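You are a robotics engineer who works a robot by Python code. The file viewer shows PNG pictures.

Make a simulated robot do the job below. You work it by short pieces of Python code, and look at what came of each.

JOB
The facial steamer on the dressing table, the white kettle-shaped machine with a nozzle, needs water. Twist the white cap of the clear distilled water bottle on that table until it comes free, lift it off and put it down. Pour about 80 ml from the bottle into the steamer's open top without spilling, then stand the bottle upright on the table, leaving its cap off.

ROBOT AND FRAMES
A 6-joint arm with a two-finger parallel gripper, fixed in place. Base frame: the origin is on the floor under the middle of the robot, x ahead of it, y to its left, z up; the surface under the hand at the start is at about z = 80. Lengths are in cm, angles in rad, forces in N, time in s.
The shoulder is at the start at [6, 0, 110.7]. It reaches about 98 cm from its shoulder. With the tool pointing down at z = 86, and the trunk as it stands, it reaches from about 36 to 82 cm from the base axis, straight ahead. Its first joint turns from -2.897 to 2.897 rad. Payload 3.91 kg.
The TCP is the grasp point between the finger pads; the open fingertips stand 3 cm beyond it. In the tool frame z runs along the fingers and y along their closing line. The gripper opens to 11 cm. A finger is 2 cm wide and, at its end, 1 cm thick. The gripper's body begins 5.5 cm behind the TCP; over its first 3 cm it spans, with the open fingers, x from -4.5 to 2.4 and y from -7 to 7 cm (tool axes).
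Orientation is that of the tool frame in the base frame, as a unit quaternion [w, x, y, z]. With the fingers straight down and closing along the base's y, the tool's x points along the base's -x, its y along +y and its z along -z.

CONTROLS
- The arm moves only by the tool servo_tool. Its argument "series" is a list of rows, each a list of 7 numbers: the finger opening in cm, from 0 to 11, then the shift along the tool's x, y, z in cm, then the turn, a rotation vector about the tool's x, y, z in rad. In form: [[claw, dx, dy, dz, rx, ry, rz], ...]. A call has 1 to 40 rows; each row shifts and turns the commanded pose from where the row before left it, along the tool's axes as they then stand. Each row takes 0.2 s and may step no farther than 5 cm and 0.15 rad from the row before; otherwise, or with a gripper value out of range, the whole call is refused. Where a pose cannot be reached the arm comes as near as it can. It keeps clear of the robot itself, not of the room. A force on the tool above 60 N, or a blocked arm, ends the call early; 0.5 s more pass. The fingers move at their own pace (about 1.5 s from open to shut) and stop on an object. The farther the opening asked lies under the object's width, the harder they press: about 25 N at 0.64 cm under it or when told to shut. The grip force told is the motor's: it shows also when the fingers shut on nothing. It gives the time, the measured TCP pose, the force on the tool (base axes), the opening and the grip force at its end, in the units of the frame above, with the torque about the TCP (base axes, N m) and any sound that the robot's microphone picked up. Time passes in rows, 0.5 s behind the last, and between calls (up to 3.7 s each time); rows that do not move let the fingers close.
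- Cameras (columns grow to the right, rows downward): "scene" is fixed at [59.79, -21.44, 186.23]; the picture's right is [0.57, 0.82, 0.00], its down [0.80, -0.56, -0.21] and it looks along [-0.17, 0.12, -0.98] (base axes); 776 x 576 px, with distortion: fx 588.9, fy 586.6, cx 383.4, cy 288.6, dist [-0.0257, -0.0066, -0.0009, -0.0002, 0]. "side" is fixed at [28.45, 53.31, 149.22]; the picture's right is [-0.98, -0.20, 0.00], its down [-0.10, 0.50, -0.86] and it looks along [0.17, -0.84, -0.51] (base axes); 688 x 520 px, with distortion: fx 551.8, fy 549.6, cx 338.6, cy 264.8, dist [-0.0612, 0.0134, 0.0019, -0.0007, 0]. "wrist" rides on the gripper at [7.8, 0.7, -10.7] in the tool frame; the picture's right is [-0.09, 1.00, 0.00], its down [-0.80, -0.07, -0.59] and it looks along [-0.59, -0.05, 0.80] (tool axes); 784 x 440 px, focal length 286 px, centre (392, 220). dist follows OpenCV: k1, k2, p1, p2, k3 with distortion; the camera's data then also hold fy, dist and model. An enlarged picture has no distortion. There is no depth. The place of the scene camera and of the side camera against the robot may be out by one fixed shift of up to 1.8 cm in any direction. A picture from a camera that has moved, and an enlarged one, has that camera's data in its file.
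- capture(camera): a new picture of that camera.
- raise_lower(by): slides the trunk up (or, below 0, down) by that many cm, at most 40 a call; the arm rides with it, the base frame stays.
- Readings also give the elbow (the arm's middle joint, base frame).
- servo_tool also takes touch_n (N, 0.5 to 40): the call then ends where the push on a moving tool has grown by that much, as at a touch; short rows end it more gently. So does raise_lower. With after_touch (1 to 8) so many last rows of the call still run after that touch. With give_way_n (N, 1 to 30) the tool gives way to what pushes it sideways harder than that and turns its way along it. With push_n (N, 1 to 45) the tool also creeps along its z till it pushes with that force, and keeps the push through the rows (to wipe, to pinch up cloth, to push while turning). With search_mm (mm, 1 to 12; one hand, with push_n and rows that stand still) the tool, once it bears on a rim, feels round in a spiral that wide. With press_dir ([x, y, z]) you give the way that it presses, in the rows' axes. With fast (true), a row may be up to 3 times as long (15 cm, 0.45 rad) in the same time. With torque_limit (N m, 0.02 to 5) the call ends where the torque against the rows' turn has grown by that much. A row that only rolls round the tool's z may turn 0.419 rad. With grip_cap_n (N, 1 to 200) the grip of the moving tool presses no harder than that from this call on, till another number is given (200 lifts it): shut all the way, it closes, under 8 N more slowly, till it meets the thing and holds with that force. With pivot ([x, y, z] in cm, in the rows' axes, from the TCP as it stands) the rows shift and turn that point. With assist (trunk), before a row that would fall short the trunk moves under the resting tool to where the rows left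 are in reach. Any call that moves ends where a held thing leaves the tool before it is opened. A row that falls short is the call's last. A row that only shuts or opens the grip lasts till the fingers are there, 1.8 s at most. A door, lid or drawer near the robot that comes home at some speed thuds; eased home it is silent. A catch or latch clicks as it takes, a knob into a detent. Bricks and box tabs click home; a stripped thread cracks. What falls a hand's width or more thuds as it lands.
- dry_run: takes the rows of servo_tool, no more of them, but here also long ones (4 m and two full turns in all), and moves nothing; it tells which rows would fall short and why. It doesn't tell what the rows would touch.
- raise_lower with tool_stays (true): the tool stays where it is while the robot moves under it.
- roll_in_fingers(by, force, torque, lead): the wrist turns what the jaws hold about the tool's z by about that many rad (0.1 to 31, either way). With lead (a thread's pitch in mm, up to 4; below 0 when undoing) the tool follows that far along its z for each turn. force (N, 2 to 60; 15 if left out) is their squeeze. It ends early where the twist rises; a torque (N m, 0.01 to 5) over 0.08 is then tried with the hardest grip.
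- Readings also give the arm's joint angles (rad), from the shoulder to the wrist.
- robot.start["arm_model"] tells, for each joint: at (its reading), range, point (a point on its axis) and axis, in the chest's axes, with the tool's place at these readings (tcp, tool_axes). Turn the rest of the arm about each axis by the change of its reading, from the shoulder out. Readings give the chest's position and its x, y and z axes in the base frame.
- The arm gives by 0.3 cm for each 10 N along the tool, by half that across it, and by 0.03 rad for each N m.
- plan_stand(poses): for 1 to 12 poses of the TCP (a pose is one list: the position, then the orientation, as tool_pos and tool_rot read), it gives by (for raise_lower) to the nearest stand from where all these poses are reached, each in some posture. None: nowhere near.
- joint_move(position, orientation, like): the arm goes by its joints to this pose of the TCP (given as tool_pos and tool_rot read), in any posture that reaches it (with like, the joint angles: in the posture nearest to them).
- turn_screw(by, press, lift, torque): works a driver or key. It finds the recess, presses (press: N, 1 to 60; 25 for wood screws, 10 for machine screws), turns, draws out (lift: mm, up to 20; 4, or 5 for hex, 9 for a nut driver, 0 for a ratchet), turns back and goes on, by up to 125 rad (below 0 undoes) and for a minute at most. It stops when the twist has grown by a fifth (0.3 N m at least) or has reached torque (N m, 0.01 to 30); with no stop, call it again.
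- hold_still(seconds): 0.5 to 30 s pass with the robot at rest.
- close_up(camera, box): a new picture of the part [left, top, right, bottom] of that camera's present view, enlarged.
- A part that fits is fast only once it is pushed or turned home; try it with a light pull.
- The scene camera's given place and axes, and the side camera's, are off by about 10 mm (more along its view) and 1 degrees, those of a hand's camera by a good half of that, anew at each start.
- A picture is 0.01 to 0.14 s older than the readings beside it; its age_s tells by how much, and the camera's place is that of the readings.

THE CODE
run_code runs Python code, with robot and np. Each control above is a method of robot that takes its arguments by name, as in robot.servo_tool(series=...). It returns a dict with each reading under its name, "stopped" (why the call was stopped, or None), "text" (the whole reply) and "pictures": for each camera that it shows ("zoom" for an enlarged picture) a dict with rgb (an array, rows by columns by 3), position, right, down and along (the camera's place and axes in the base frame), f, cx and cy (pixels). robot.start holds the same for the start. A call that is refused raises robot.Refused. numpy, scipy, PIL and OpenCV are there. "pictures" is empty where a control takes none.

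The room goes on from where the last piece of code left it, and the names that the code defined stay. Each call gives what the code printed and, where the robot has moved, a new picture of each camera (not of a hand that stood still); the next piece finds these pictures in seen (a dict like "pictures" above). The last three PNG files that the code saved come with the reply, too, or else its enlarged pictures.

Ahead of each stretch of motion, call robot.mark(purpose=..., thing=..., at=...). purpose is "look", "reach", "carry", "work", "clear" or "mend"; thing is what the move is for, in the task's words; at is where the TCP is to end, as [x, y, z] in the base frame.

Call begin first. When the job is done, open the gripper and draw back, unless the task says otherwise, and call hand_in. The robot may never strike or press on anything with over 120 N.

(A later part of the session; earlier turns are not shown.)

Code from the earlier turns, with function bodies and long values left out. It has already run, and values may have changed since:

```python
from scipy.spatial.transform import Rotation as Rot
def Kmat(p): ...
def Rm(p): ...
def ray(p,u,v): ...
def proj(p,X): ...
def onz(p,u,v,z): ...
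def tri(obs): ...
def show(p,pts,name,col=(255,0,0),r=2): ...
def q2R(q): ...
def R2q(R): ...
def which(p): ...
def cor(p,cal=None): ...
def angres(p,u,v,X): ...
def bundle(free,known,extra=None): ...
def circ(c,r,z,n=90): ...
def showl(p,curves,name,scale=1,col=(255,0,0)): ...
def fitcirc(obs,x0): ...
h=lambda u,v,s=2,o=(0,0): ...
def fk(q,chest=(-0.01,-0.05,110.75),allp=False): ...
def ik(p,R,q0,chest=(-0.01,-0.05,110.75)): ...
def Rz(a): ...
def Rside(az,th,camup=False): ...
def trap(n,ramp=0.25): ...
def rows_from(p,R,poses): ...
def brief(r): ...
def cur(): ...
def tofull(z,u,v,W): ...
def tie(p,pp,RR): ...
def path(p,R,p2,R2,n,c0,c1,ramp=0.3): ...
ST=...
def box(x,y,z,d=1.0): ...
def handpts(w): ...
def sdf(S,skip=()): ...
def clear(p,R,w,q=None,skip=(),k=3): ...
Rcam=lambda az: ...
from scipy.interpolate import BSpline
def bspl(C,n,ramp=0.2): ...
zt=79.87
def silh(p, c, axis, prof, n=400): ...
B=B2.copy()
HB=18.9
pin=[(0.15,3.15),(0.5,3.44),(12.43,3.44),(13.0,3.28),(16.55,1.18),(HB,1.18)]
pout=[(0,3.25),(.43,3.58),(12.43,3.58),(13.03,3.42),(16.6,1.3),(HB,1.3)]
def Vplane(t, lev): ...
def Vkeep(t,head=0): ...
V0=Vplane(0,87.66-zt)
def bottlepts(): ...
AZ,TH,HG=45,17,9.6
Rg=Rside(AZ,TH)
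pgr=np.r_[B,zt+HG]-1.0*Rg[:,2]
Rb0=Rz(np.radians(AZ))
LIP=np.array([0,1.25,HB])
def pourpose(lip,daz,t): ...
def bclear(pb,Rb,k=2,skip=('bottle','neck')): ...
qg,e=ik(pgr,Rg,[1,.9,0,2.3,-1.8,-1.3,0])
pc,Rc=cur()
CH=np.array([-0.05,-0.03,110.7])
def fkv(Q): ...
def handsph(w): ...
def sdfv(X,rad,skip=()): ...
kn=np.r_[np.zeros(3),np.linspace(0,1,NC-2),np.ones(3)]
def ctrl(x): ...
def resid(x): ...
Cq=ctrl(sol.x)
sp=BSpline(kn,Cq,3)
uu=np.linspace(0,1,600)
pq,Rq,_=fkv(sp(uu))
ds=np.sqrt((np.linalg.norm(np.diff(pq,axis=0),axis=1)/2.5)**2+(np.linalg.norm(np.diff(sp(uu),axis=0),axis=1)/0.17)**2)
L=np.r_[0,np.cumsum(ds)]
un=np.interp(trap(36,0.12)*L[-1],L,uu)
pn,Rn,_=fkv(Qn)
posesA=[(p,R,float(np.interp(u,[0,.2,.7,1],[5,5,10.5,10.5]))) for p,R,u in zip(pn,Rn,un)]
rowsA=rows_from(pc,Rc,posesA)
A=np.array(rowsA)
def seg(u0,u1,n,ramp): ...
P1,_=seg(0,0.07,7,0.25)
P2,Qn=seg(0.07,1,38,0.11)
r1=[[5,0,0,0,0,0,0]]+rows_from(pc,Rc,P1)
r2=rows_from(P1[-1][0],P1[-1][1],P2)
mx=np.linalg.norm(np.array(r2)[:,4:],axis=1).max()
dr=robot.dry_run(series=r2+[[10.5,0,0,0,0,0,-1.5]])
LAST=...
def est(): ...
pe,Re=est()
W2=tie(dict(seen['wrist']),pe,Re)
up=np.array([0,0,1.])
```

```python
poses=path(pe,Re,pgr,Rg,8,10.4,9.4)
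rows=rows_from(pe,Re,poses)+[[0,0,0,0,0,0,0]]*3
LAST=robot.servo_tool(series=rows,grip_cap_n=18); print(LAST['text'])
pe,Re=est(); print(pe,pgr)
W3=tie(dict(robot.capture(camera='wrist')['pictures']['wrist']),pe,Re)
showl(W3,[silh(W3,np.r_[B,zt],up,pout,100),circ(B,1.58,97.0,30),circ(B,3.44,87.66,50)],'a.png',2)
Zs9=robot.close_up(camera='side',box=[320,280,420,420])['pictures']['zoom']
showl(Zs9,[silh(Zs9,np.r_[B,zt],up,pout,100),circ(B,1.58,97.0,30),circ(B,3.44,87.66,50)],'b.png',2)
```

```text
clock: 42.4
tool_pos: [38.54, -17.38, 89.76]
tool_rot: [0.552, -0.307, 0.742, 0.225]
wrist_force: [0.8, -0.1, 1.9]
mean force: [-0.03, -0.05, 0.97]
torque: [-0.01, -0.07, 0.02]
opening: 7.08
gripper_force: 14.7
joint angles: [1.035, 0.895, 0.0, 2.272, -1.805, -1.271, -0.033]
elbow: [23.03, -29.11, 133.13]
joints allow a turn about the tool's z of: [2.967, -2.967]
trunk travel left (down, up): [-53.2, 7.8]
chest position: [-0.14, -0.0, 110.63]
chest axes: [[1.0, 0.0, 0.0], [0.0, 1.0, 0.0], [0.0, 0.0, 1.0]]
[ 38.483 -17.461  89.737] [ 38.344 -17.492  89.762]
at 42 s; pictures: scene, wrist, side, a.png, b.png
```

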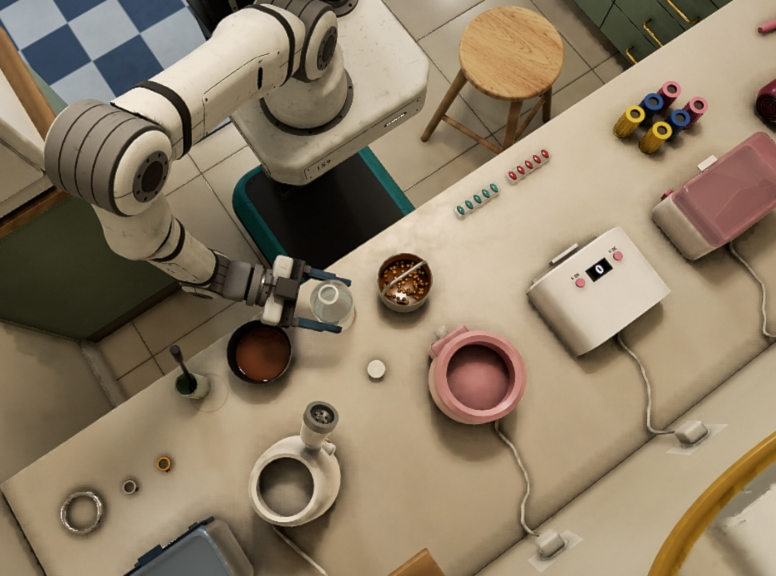

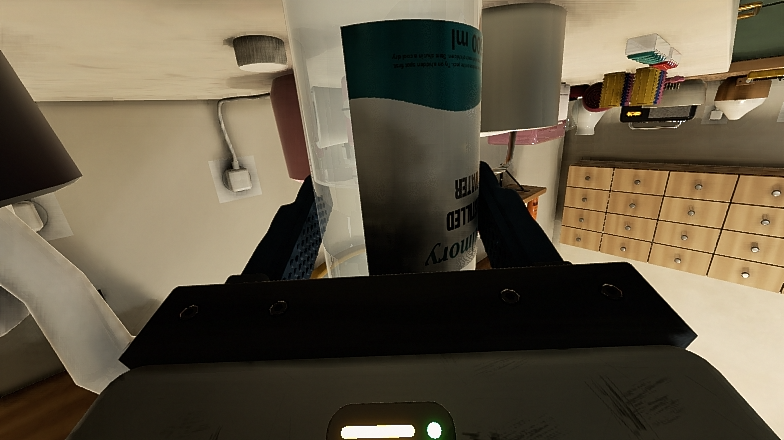

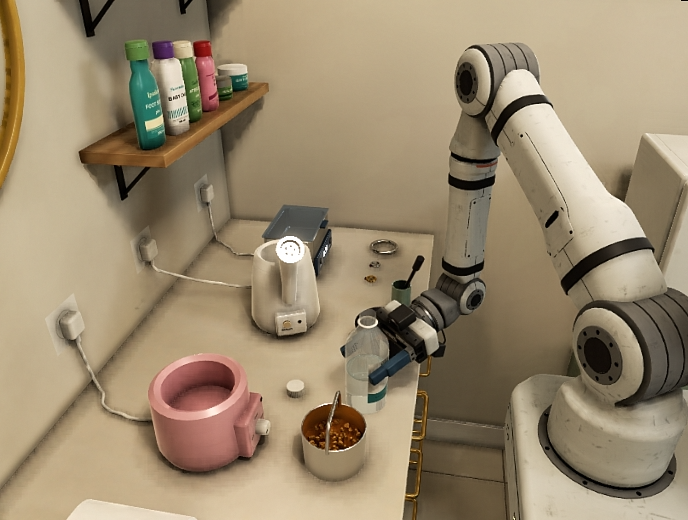

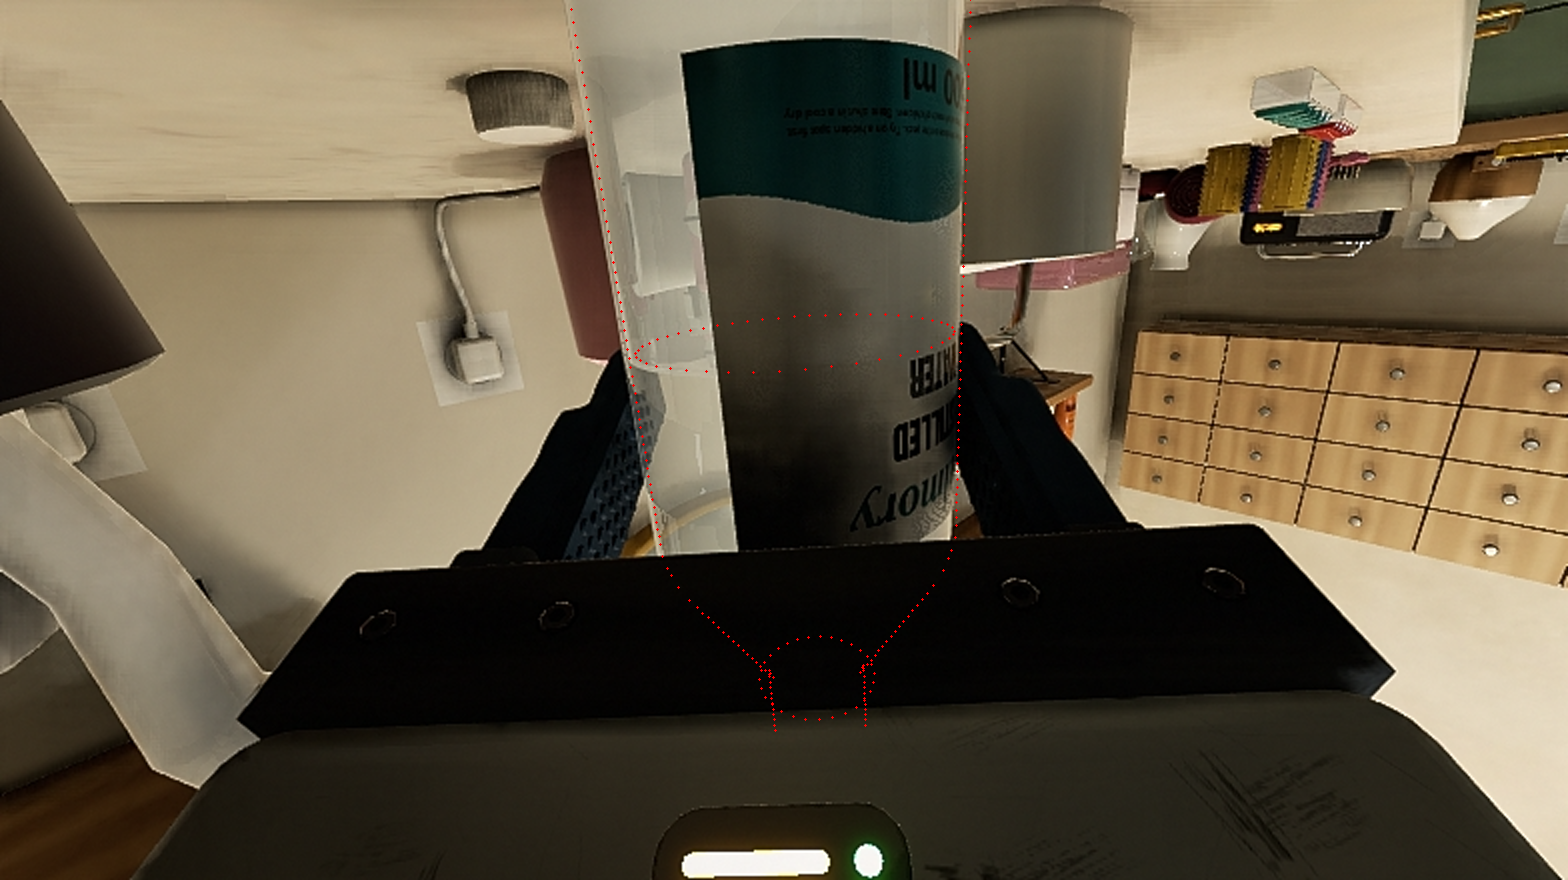

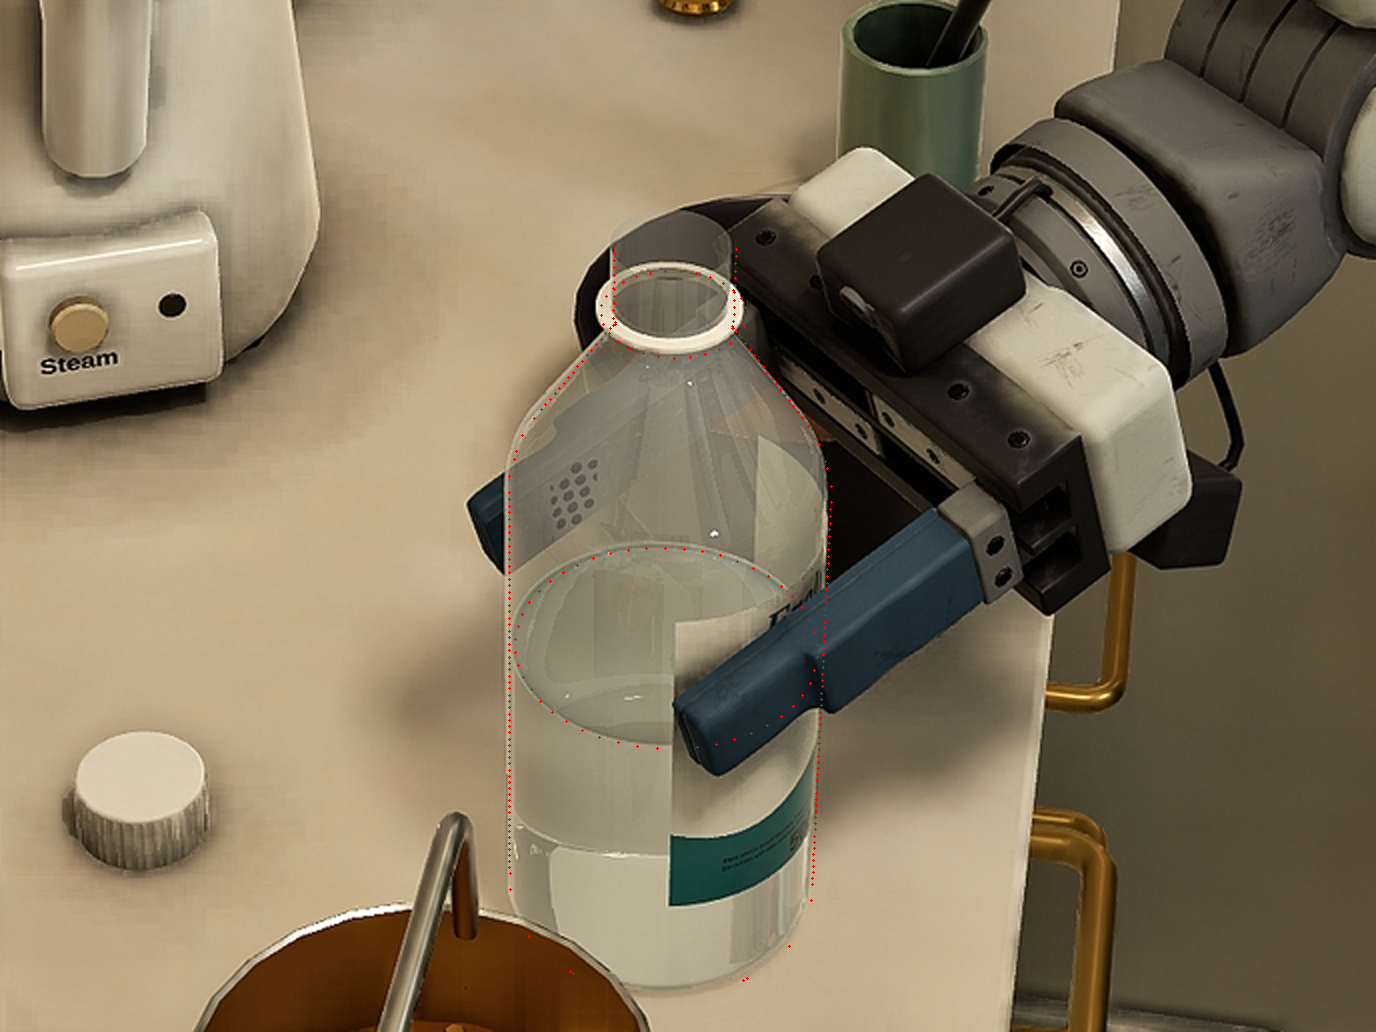

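```python
Bg=B+[0.08,-0.06]; PG=(pe.copy(),Re.copy())
Tb_R=Rb0.T@Re; Tb_p=Rb0.T@(pe-np.r_[Bg,zt]); print(Tb_R,Tb_p)
def gpose(G,az,t):
    Rb=Rz(np.radians(az))@Rot.from_rotvec([-np.radians(t),0,0]).as_matrix(); pb=np.array(G)-Rb@[0,0,HG]
    return pb+Rb@Tb_p,Rb@Tb_R,pb,Rb
DAZ=48; dv=np.array([np.cos(np.radians(DAZ)),np.sin(np.radians(DAZ))])
def lipat(t): return np.r_[ST[:2]-np.interp(t,[70,82],[1.9,1.5])*dv,np.interp(t,[70,76,82,90],[100.9,100.1,99.5,99.3])]
pf,Rf,pb,Rb=pourpose(lipat(72),DAZ,72); Gf=pb+Rb@[0,0,HG]; print(Gf)
k=0.2
C=np.array([[*Bg,zt+HG,45,0],[*Bg,94,45,0],[39.3,-17.5,102,42,0],[41,-27,107,8,2],[44.5,-41,106.5,-30,12],[49.5,-47,102.5,DAZ-90,38],[Gf[0]-.5,Gf[1]-.5,Gf[2]+.6,DAZ-90,60],[*Gf,DAZ-90,72]])*[1,1,1,k,k]
X=bspl(C,40,0.18); q=qg; posesC=[]
for i,x in enumerate(X):
    p,R,pb,Rb=gpose(x[:3],x[3]/k,x[4]/k); q,e=ik(p,R,q,CH); posesC.append((p,R,0))
    if i%2: print(p.round(1),round(x[3]/k),round(x[4]/k),q.round(2),round(e,2),clear(p,R,7.1,q,skip=('bottle','neck'),k=2),bclear(pb,Rb))
rowsC=rows_from(pe,Re,posesC); A=np.array(rowsC); print(np.linalg.norm(A[:,1:4],axis=1).max(),np.linalg.norm(A[:,4:],axis=1).max())
for t in(76,80,83,86,89):
    p,R,pb,Rb=pourpose(lipat(t),DAZ,t); q,e=ik(p,R,q,CH); print(t,p.round(1),q.round(2),clear(p,R,7.1,q,skip=('bottle','neck'),k=3),bclear(pb,Rb))
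print(robot.dry_run(series=rowsC)['text'])
```

```text
[[-0.289  0.005  0.957]
 [-0.004  1.    -0.007]
 [-0.957 -0.006 -0.289]] [-0.85   0.023  9.867]
[ 52.258 -46.684  98.948]
[ 38.5 -17.5  90.2] 45 0 [ 1.03  0.88  0.    2.28 -1.81 -1.27 -0.03] 0.0 [('bowl', 3.0), ('table', 3.6)] [('table', 0.2), ('pot', 4.7)]
[ 38.5 -17.5  91.7] 45 0 [ 1.03  0.84  0.    2.3  -1.81 -1.28 -0.  ] 0.0 [('bowl', 3.1), ('table', 4.9)] [('table', 1.6), ('pot', 4.7)]
[ 38.5 -17.6  94.1] 44 0 [ 1.04  0.77  0.    2.32 -1.82 -1.29  0.05] 0.0 [('bowl', 4.0), ('h1', 6.2)] [('table', 4.0), ('pot', 4.9)]
[ 38.6 -18.   97.4] 42 0 [ 1.04  0.68  0.    2.35 -1.81 -1.3   0.11] 0.0 [('bowl', 6.2), ('h1', 7.7)] [('bowl', 5.5), ('pot', 5.5)]
[ 38.8 -19.1 100.5] 38 0 [ 1.06  0.58  0.    2.38 -1.77 -1.31  0.18] 0.0 [('bowl', 8.9), ('nozzle', 9.8)] [('bowl', 6.1), ('h1', 7.0)]
[ 39.1 -20.9 103. ] 31 1 [ 1.09  0.5   0.    2.4  -1.69 -1.3   0.23] 0.0 [('nozzle', 8.6), ('nozzle2', 11.1)] [('bowl', 7.3), ('h1', 9.1)]
[ 39.5 -23.3 104.8] 23 1 [ 1.11  0.44  0.    2.42 -1.57 -1.27  0.26] 0.0 [('nozzle', 7.8), ('nozzle2', 10.5)] [('bowl', 8.6), ('nozzle', 9.0)]
[ 40.  -25.9 105.8] 14 2 [ 1.11  0.4   0.    2.44 -1.43 -1.22  0.26] 0.0 [('nozzle', 8.2), ('nozzle2', 10.8)] [('nozzle', 7.8), ('nozzle2', 9.4)]
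[ 40.6 -28.6 106.5] 5 4 [ 1.1   0.38  0.    2.45 -1.27 -1.17  0.24] 0.0 [('nozzle', 9.0), ('brush', 11.1)] [('nozzle', 7.0), ('nozzle2', 8.3)]
[ 41.3 -31.4 106.8] -4 6 [ 1.08  0.37  0.    2.45 -1.09 -1.11  0.19] 0.0 [('nozzle', 7.7), ('brush', 10.3)] [('nozzle', 6.9), ('nozzle2', 7.9)]
[ 42.1 -34.2 106.8] -12 8 [ 1.04  0.38  0.    2.43 -0.89 -1.06  0.11] 0.0 [('nozzle', 6.3), ('nozzle2', 9.1)] [('brush', 6.9), ('nozzle', 7.3)]
[ 43.1 -37.  106.6] -20 11 [ 0.99  0.4   0.    2.41 -0.67 -1.01  0.01] 0.0 [('nozzle', 6.3), ('brush', 7.7)] [('brush', 6.0), ('steamer1', 6.9)]
[ 44.2 -39.7 106.1] -27 16 [ 0.94  0.44  0.    2.36 -0.44 -0.98 -0.14] 0.0 [('brush', 6.0), ('nozzle', 7.6)] [('brush', 6.2), ('steamer1', 6.7)]
[ 45.6 -42.1 105.2] -33 22 [ 0.88  0.49  0.    2.3  -0.22 -0.96 -0.33] 0.0 [('brush', 4.2), ('steamer', 7.0)] [('steamer1', 7.0), ('brush', 7.1)]
[ 47.3 -44.1 103.9] -37 30 [ 0.82  0.56  0.    2.23 -0.01 -0.98 -0.55] 0.0 [('brush', 2.7), ('steamer', 5.4)] [('steamer1', 6.9), ('steamer', 7.0)]
[ 49.  -45.5 102.3] -40 41 [ 0.77  0.64  0.    2.16  0.15 -1.02 -0.8 ] 0.0 [('brush', 1.8), ('steamer', 4.3)] [('steamer', 6.0), ('cleaner', 6.0)]
[ 50.4 -46.2 100.7] -42 53 [ 0.73  0.72  0.    2.11  0.27 -1.1  -1.04] 0.0 [('brush', 1.7), ('steamer', 2.9)] [('steamer', 4.1), ('steamer1', 4.7)]
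[ 51.3 -46.2  99.6] -42 63 [ 0.7   0.78  0.    2.07  0.32 -1.17 -1.22] 0.0 [('brush', 1.9), ('steamer1', 2.0)] [('steamer', 2.5), ('steamer1', 3.3)]
[ 51.7 -46.   99.1] -42 70 [ 0.69  0.81  0.    2.06  0.35 -1.22 -1.33] 0.0 [('steamer1', 1.2), ('steamer', 1.9)] [('steamer', 1.7), ('steamer1', 2.5)]
[ 51.8 -45.9  99. ] -42 72 [ 0.68  0.82  0.    2.06  0.35 -1.23 -1.37] 0.0 [('steamer1', 1.2), ('steamer', 2.0)] [('steamer', 1.4), ('steamer1', 2.2)]
1.7253849427033716 0.10787396357282193
76 [ 51.8 -45.9  99.1] [ 0.68  0.82  0.    2.05  0.36 -1.26 -1.43] [('steamer1', 1.4), ('brush', 2.1), ('steamer', 2.2)] [('steamer', 1.3), ('steamer1', 2.1)]
80 [ 51.9 -45.8  99.3] [ 0.68  0.83  0.    2.05  0.36 -1.28 -1.5 ] [('steamer1', 1.6), ('steamer', 2.2), ('brush', 2.3)] [('steamer', 1.3), ('steamer1', 2.1)]
83 [ 51.9 -45.8  99.6] [ 0.67  0.83  0.    2.05  0.37 -1.3  -1.55] [('steamer1', 1.7), ('steamer', 2.1), ('brush', 2.4)] [('steamer', 1.3), ('steamer1', 2.2)]
86 [ 51.9 -45.8 100. ] [ 0.67  0.83  0.    2.05  0.37 -1.31 -1.6 ] [('steamer1', 1.9), ('steamer', 2.2), ('brush', 2.7)] [('steamer', 1.5), ('steamer1', 2.5)]
89 [ 52.  -45.7 100.4] [ 0.67  0.83  0.    2.05  0.37 -1.33 -1.65] [('steamer1', 2.1), ('steamer', 2.3), ('brush', 3.0)] [('steamer', 1.8), ('steamer1', 2.7)]
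every row is in reach
at 42 s; pictures: scene, wrist, side
```

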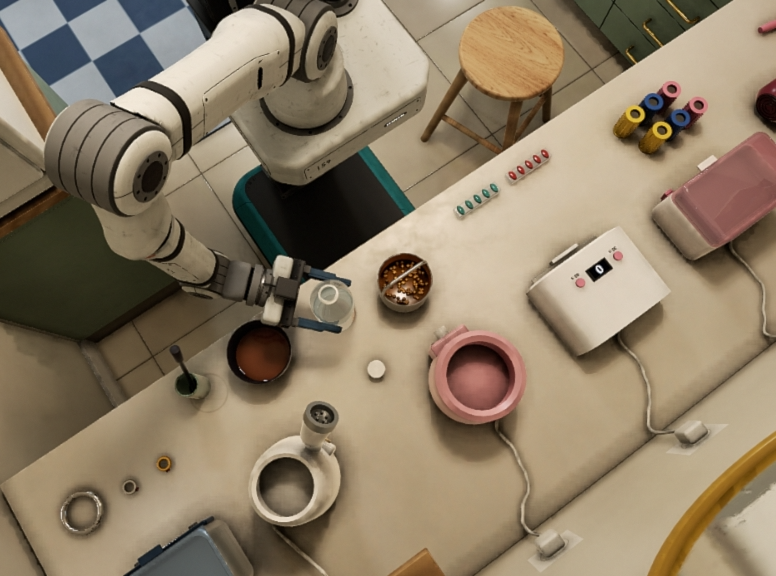

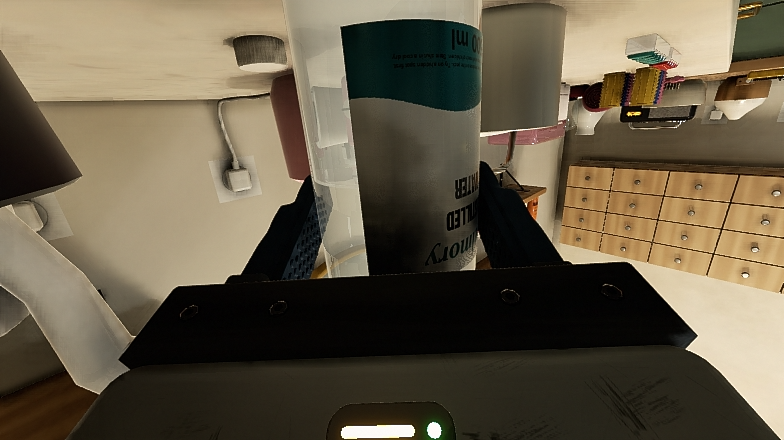

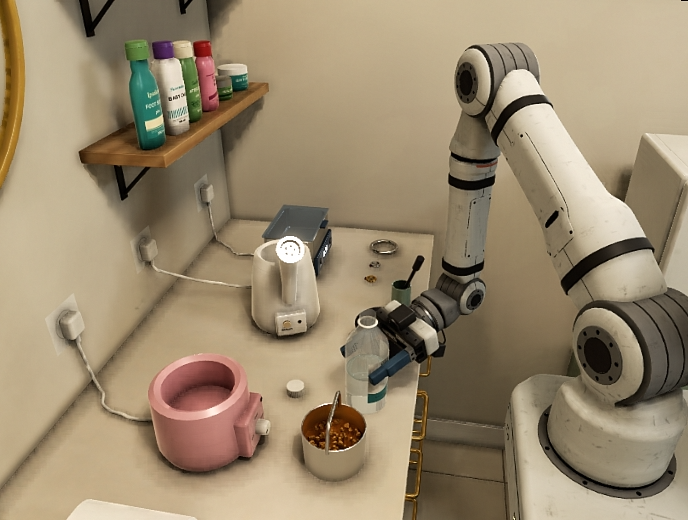

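```python
DAZ=44; dv=np.array([np.cos(np.radians(DAZ)),np.sin(np.radians(DAZ))])
from scipy.interpolate import PchipInterpolator as PC
_lz=PC([55,65,72,78,83,90],[105.5,102.9,101.4,100.3,99.7,99.2]); _lo=PC([55,65,75,83,90],[3.6,2.7,2.0,1.6,1.5])
def lipat(t): return np.r_[ST[:2]-float(_lo(t))*dv,float(_lz(t))]
T1=65
pf,Rf,pb,Rb=pourpose(lipat(T1),DAZ,T1); Gf=pb+Rb@[0,0,HG]; print(Gf)
CC=np.array([[*Bg,zt+HG,45,0],[*Bg,94,45,0],[39.3,-17.5,101,42,0],[41.3,-27,106,6,2],[45,-40,106.5,-33,11],[49,-45.8,103.5,DAZ-90,34],[Gf[0]-.5,Gf[1]-.4,Gf[2]+.8,DAZ-90,54],[*Gf,DAZ-90,T1]])*[1,1,1,k,k]
X=bspl(CC,40,0.2); q=qg; posesC=[]
for i,x in enumerate(X):
    p,R,pb,Rb=gpose(x[:3],x[3]/k,x[4]/k); q,e=ik(p,R,q,CH); posesC.append((p,R,0))
    if i%3==0: print(p.round(1),round(x[3]/k),round(x[4]/k),round(e,2),clear(p,R,7.1,q,skip=('bottle','neck'),k=2),bclear(pb,Rb))
rowsC=rows_from(pe,Re,posesC)
for t in(70,76,80,83,86,89):
    p,R,pb,Rb=pourpose(lipat(t),DAZ,t); q,e=ik(p,R,q,CH); print(t,p.round(1),clear(p,R,7.1,q,skip=('bottle','neck'),k=4),bclear(pb,Rb))
```

```text
[ 51.276 -46.559 100.103]
[ 38.5 -17.5  89.8] 45 0 0.0 [('bowl', 2.9), ('table', 3.2)] [('table', -0.2), ('pot', 4.7)]
[ 38.5 -17.5  91.4] 45 0 0.0 [('bowl', 3.1), ('table', 4.7)] [('table', 1.4), ('pot', 4.7)]
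[ 38.5 -17.7  94.9] 44 0 0.0 [('bowl', 4.5), ('h1', 6.5)] [('table', 4.9), ('pot', 5.1)]
[ 38.8 -19.   99.6] 39 0 0.0 [('bowl', 8.1), ('h1', 9.3)] [('bowl', 5.6), ('h1', 6.9)]
[ 39.4 -21.8 102.9] 27 1 0.0 [('nozzle', 8.1), ('nozzle2', 10.5)] [('bowl', 6.9), ('nozzle', 9.7)]
[ 40.2 -25.4 104.8] 14 2 0.0 [('nozzle', 7.8), ('nozzle2', 10.2)] [('nozzle', 7.7), ('bowl', 8.5)]
[ 41.2 -29.2 105.9] 0 4 0.0 [('nozzle', 8.1), ('brush', 11.0)] [('nozzle', 6.6), ('nozzle2', 7.8)]
[ 42.4 -33.2 106.3] -13 7 0.0 [('nozzle', 5.7), ('nozzle2', 8.6)] [('nozzle', 6.6), ('nozzle2', 7.5)]
[ 43.8 -37.1 106.3] -25 11 0.0 [('nozzle', 5.8), ('nozzle2', 7.4)] [('steamer1', 6.3), ('brush', 6.4)]
[ 45.7 -40.9 105.6] -36 19 0.0 [('brush', 6.0), ('steamer', 7.3)] [('steamer1', 6.5), ('steamer', 6.7)]
[ 47.9 -44.  103.9] -43 32 0.0 [('brush', 4.1), ('steamer', 5.1)] [('steamer', 6.7), ('steamer1', 6.7)]
[ 49.8 -45.7 101.8] -46 49 0.0 [('brush', 2.9), ('steamer', 3.7)] [('steamer', 5.2), ('steamer1', 5.7)]
[ 50.6 -45.9 100.6] -46 61 0.0 [('steamer', 2.5), ('brush', 2.7)] [('steamer', 3.6), ('steamer1', 4.3)]
[ 50.9 -45.8 100.2] -46 65 0.0 [('steamer', 2.1), ('steamer1', 2.3)] [('steamer', 3.0), ('steamer1', 3.8)]
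70 [ 51.  -45.7  99.9] [('steamer1', 1.7), ('steamer', 2.2), ('brush', 2.7), ('nozzle2', 4.1)] [('steamer', 2.4), ('steamer1', 3.2)]
76 [ 51.2 -45.5  99.6] [('steamer1', 1.6), ('steamer', 2.3), ('brush', 2.7), ('nozzle2', 3.9)] [('steamer', 1.8), ('steamer1', 2.7)]
80 [ 51.3 -45.4  99.7] [('steamer1', 1.7), ('steamer', 2.5), ('brush', 2.9), ('nozzle2', 3.8)] [('steamer', 1.6), ('steamer1', 2.5)]
83 [ 51.4 -45.3  99.8] [('steamer1', 1.8), ('steamer', 2.3), ('brush', 3.1), ('nozzle2', 3.7)] [('steamer', 1.6), ('steamer1', 2.5)]
86 [ 51.4 -45.2 100. ] [('steamer1', 1.9), ('steamer', 2.3), ('brush', 3.3), ('nozzle', 3.8)] [('steamer', 1.6), ('steamer1', 2.5)]
89 [ 51.5 -45.2 100.3] [('steamer1', 2.1), ('steamer', 2.2), ('brush', 3.6), ('nozzle', 3.7)] [('steamer', 1.7), ('steamer1', 2.7)]
at 42 s; pictures: none, as the robot has not moved
```

```python
Zc_e0=robot.close_up(camera='scene',box=[225,440,345,530])['pictures']['zoom']
robot.mark(purpose='carry',thing='distilled water bottle',at=[round(float(v),1) for v in posesC[-1][0]])
LAST=robot.servo_tool(series=rowsC); print(LAST['text'])
CMD=(posesC[-1][0],posesC[-1][1])
def bottle_now():
    pe,Re=est(); Rb=Re@Tb_R.T; return pe-Rb@Tb_p,Rb
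def ring(pb,Rb,r,hh,n=30): return circ((0,0),r,hh,n)@Rb.T+pb
def level(t,V):
    from scipy.optimize import brentq
    return brentq(lambda l:Vplane(t,l)-V,-5,25)
def wline(pb,Rb,V,n=70):
    a=Rb[:,2]; t=np.arccos(a[2]); lev=level(t,V); e1=(up-a[2]*a)/np.sin(t); e2=np.cross(a,e1)
    hh=np.linspace(.3,HB,n); r=np.interp(hh,*zip(*pin)); s=(lev-hh*np.cos(t))/np.sin(t); ok=np.abs(s)<r
    return np.vstack([pb+hh[ok,None]*a+s[ok,None]*e1+sg*np.sqrt(r[ok]**2-s[ok]**2)[:,None]*e2 for sg in(1,-1)])
def look(V):
    pb,Rb=bottle_now(); pe,Re=est()
    print('tilt',np.degrees(np.arccos(Rb[2,2])),'lip',pb+Rb@LIP,'tcp',pe,'cmd',CMD[0])
    zc=robot.close_up(camera='scene',box=[180,425,330,537])['pictures']['zoom']
    zs=robot.close_up(camera='side',box=[250,180,365,267])['pictures']['zoom']
    zw=tie(dict(robot.close_up(camera='wrist',box=[150,0,640,275])['pictures']['zoom']),pe,Re)
    for z,n in((zc,'a.png'),(zs,'b.png'),(zw,'c.png')):
        showl(z,[silh(z,pb,Rb[:,2],pout,30),ring(pb,Rb,1.3,HB,16),wline(pb,Rb,V,40)],n,1.7)
    return zc,zs,zw,pb,Rb
L0=look(V0)
```

```text
clock: 50.7
tool_pos: [50.94, -45.9, 100.18]
tool_rot: [0.292, -0.033, 0.747, -0.597]
wrist_force: [0.6, 0.2, -3.3]
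torque: [0.15, -0.04, 0.01]
opening: 7.08
gripper_force: 15.4
joint angles: [0.672, 0.766, 0.0, 2.077, 0.429, -1.182, -1.283]
elbow: [29.86, -19.23, 136.82]
joints allow a turn about the tool's z of: [4.189, -1.571]
trunk travel left (down, up): [-53.2, 7.8]
chest position: [0.06, -0.03, 110.63]
chest axes: [[1.0, 0.0, -0.0005], [0.0, 1.0, 0.0003], [0.0005, -0.0003, 1.0]]
tilt 65.23298877574713 lip [ 57.813 -40.436 102.892] tcp [ 50.965 -45.895 100.223] cmd [ 50.867 -45.773 100.195]
at 51 s; pictures: scene, wrist, side, a.png, b.png, c.png
```

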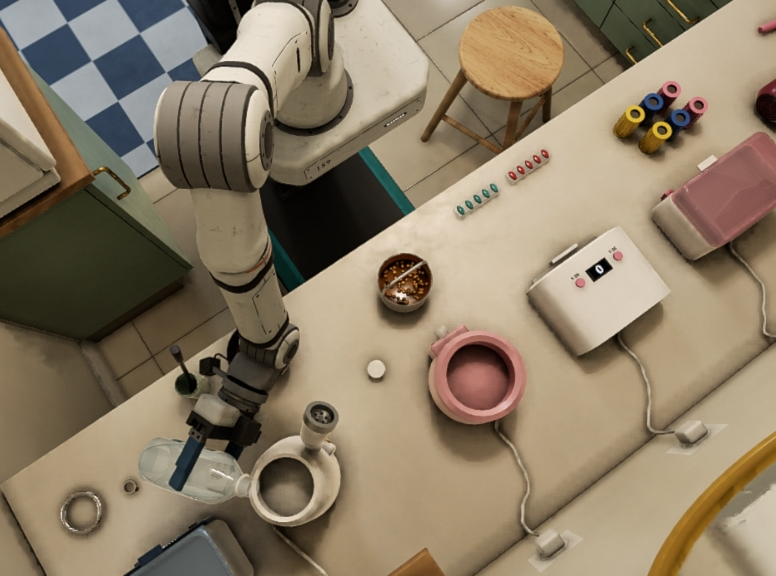

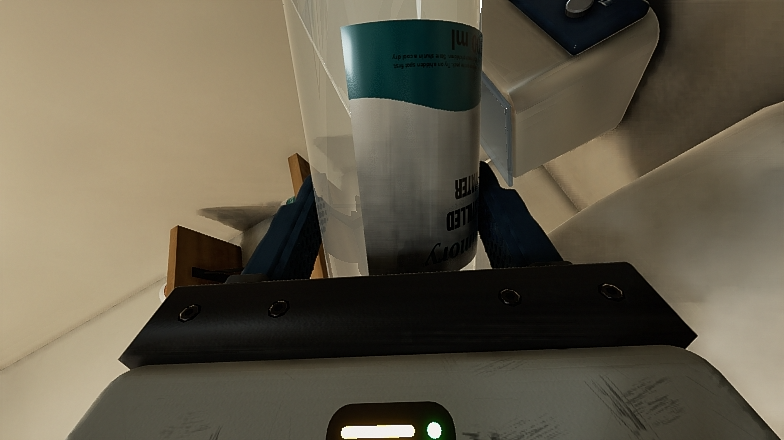

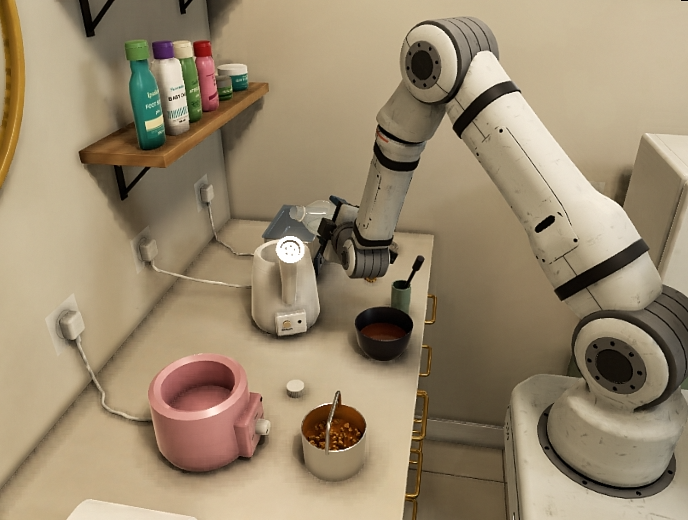

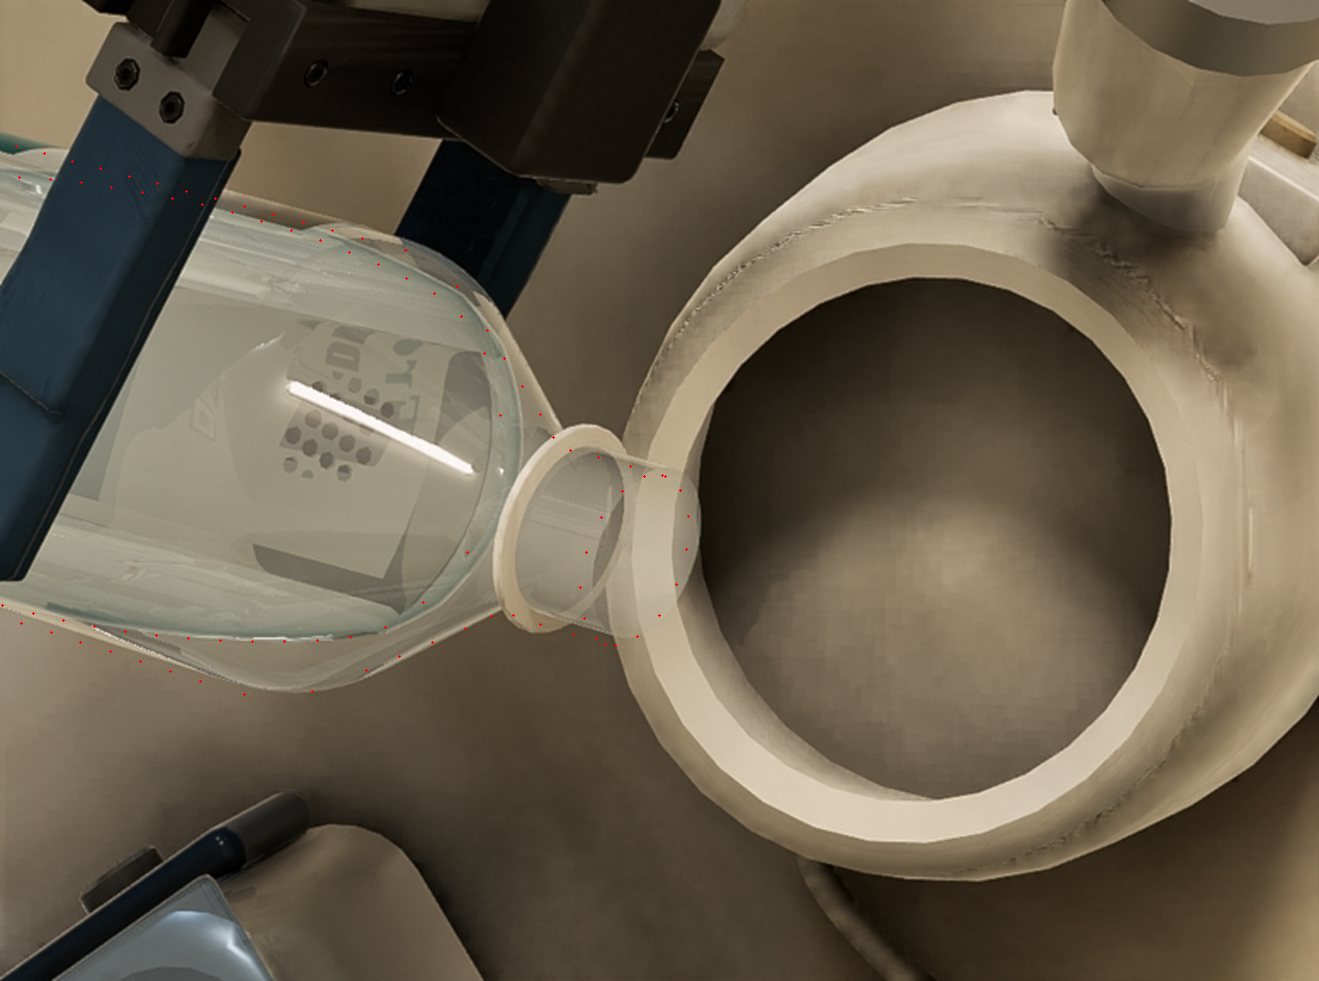

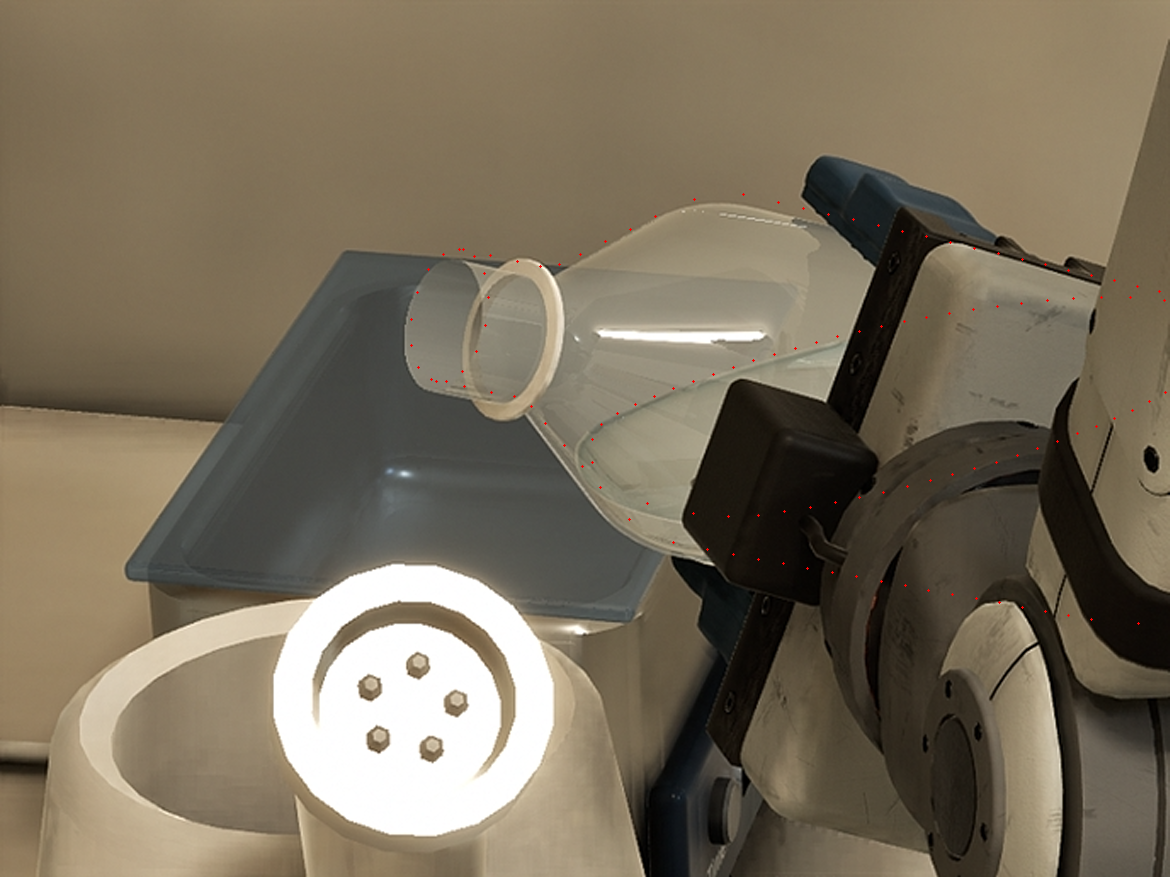

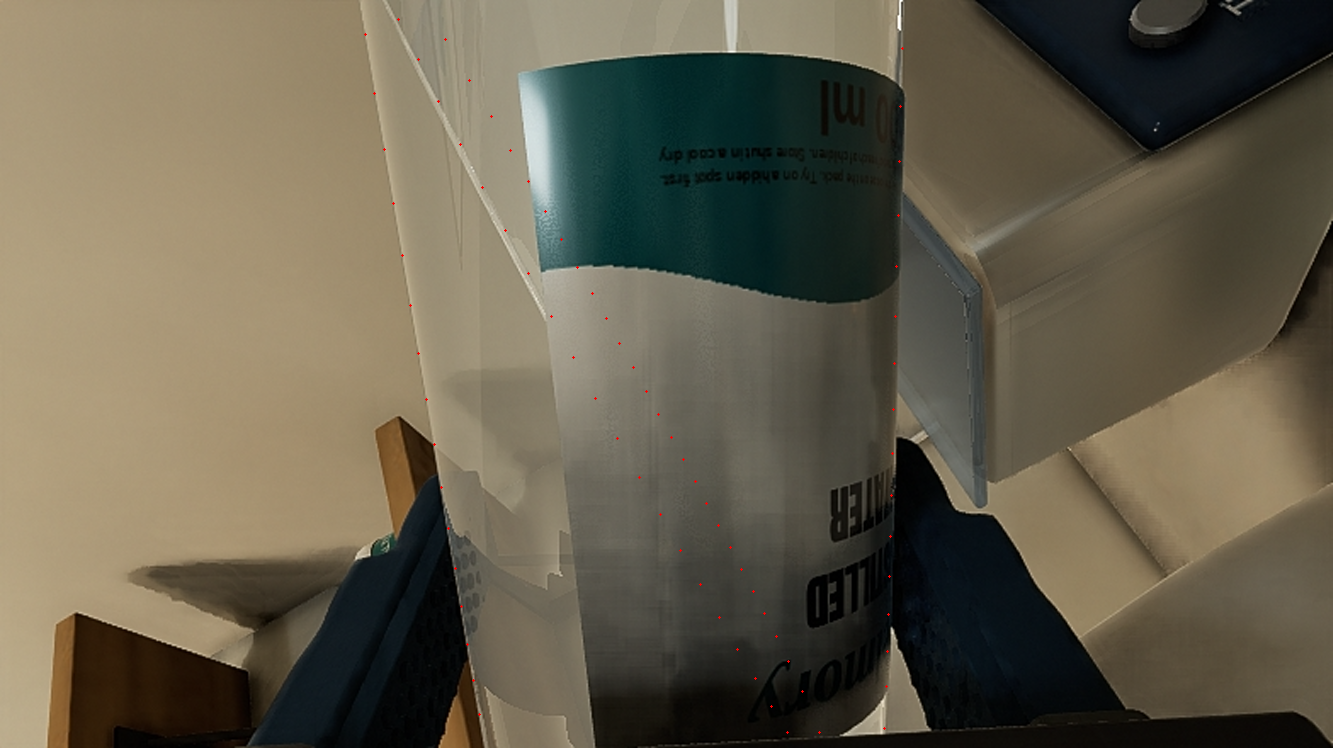

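```python
TC=T1
def tilt_to(t,n,ramp=0.35,hold=0):
    global TC,CMD,LAST
    ts=TC+(t-TC)*trap(n,ramp)
    poses=[pourpose(lipat(x),DAZ,x)[:2]+(0,) for x in ts]
    LAST=robot.servo_tool(series=rows_from(*CMD,poses)+[[0,0,0,0,0,0,0]]*hold)
    print({k:LAST.get(k) for k in('stopped','clock','wrist_force','mean force','torque','opening','gripper_force')},[l for l in LAST['text'].split('\n') if 'sound' in l or 'heard' in l or 'micro' in l])
    CMD=poses[-1][:2]; TC=t
robot.mark(purpose='work',thing='pour distilled water into the facial steamer',at=[51.4,-45.2,100.1])
tilt_to(81,12)
L1=look(V0)
```

```text
{'stopped': None, 'clock': 53.3, 'wrist_force': [-0.2, -0.5, -3.0], 'mean force': None, 'torque': [0.06, -0.09, 0.0], 'opening': 7.08, 'gripper_force': 15.2} []
tilt 81.23706848571803 lip [ 58.544 -39.654  99.825] tcp [ 51.41  -45.388  99.66 ] cmd [ 51.317 -45.338  99.707]
at 54 s; pictures: scene, wrist, side, a.png, b.png, c.png
```

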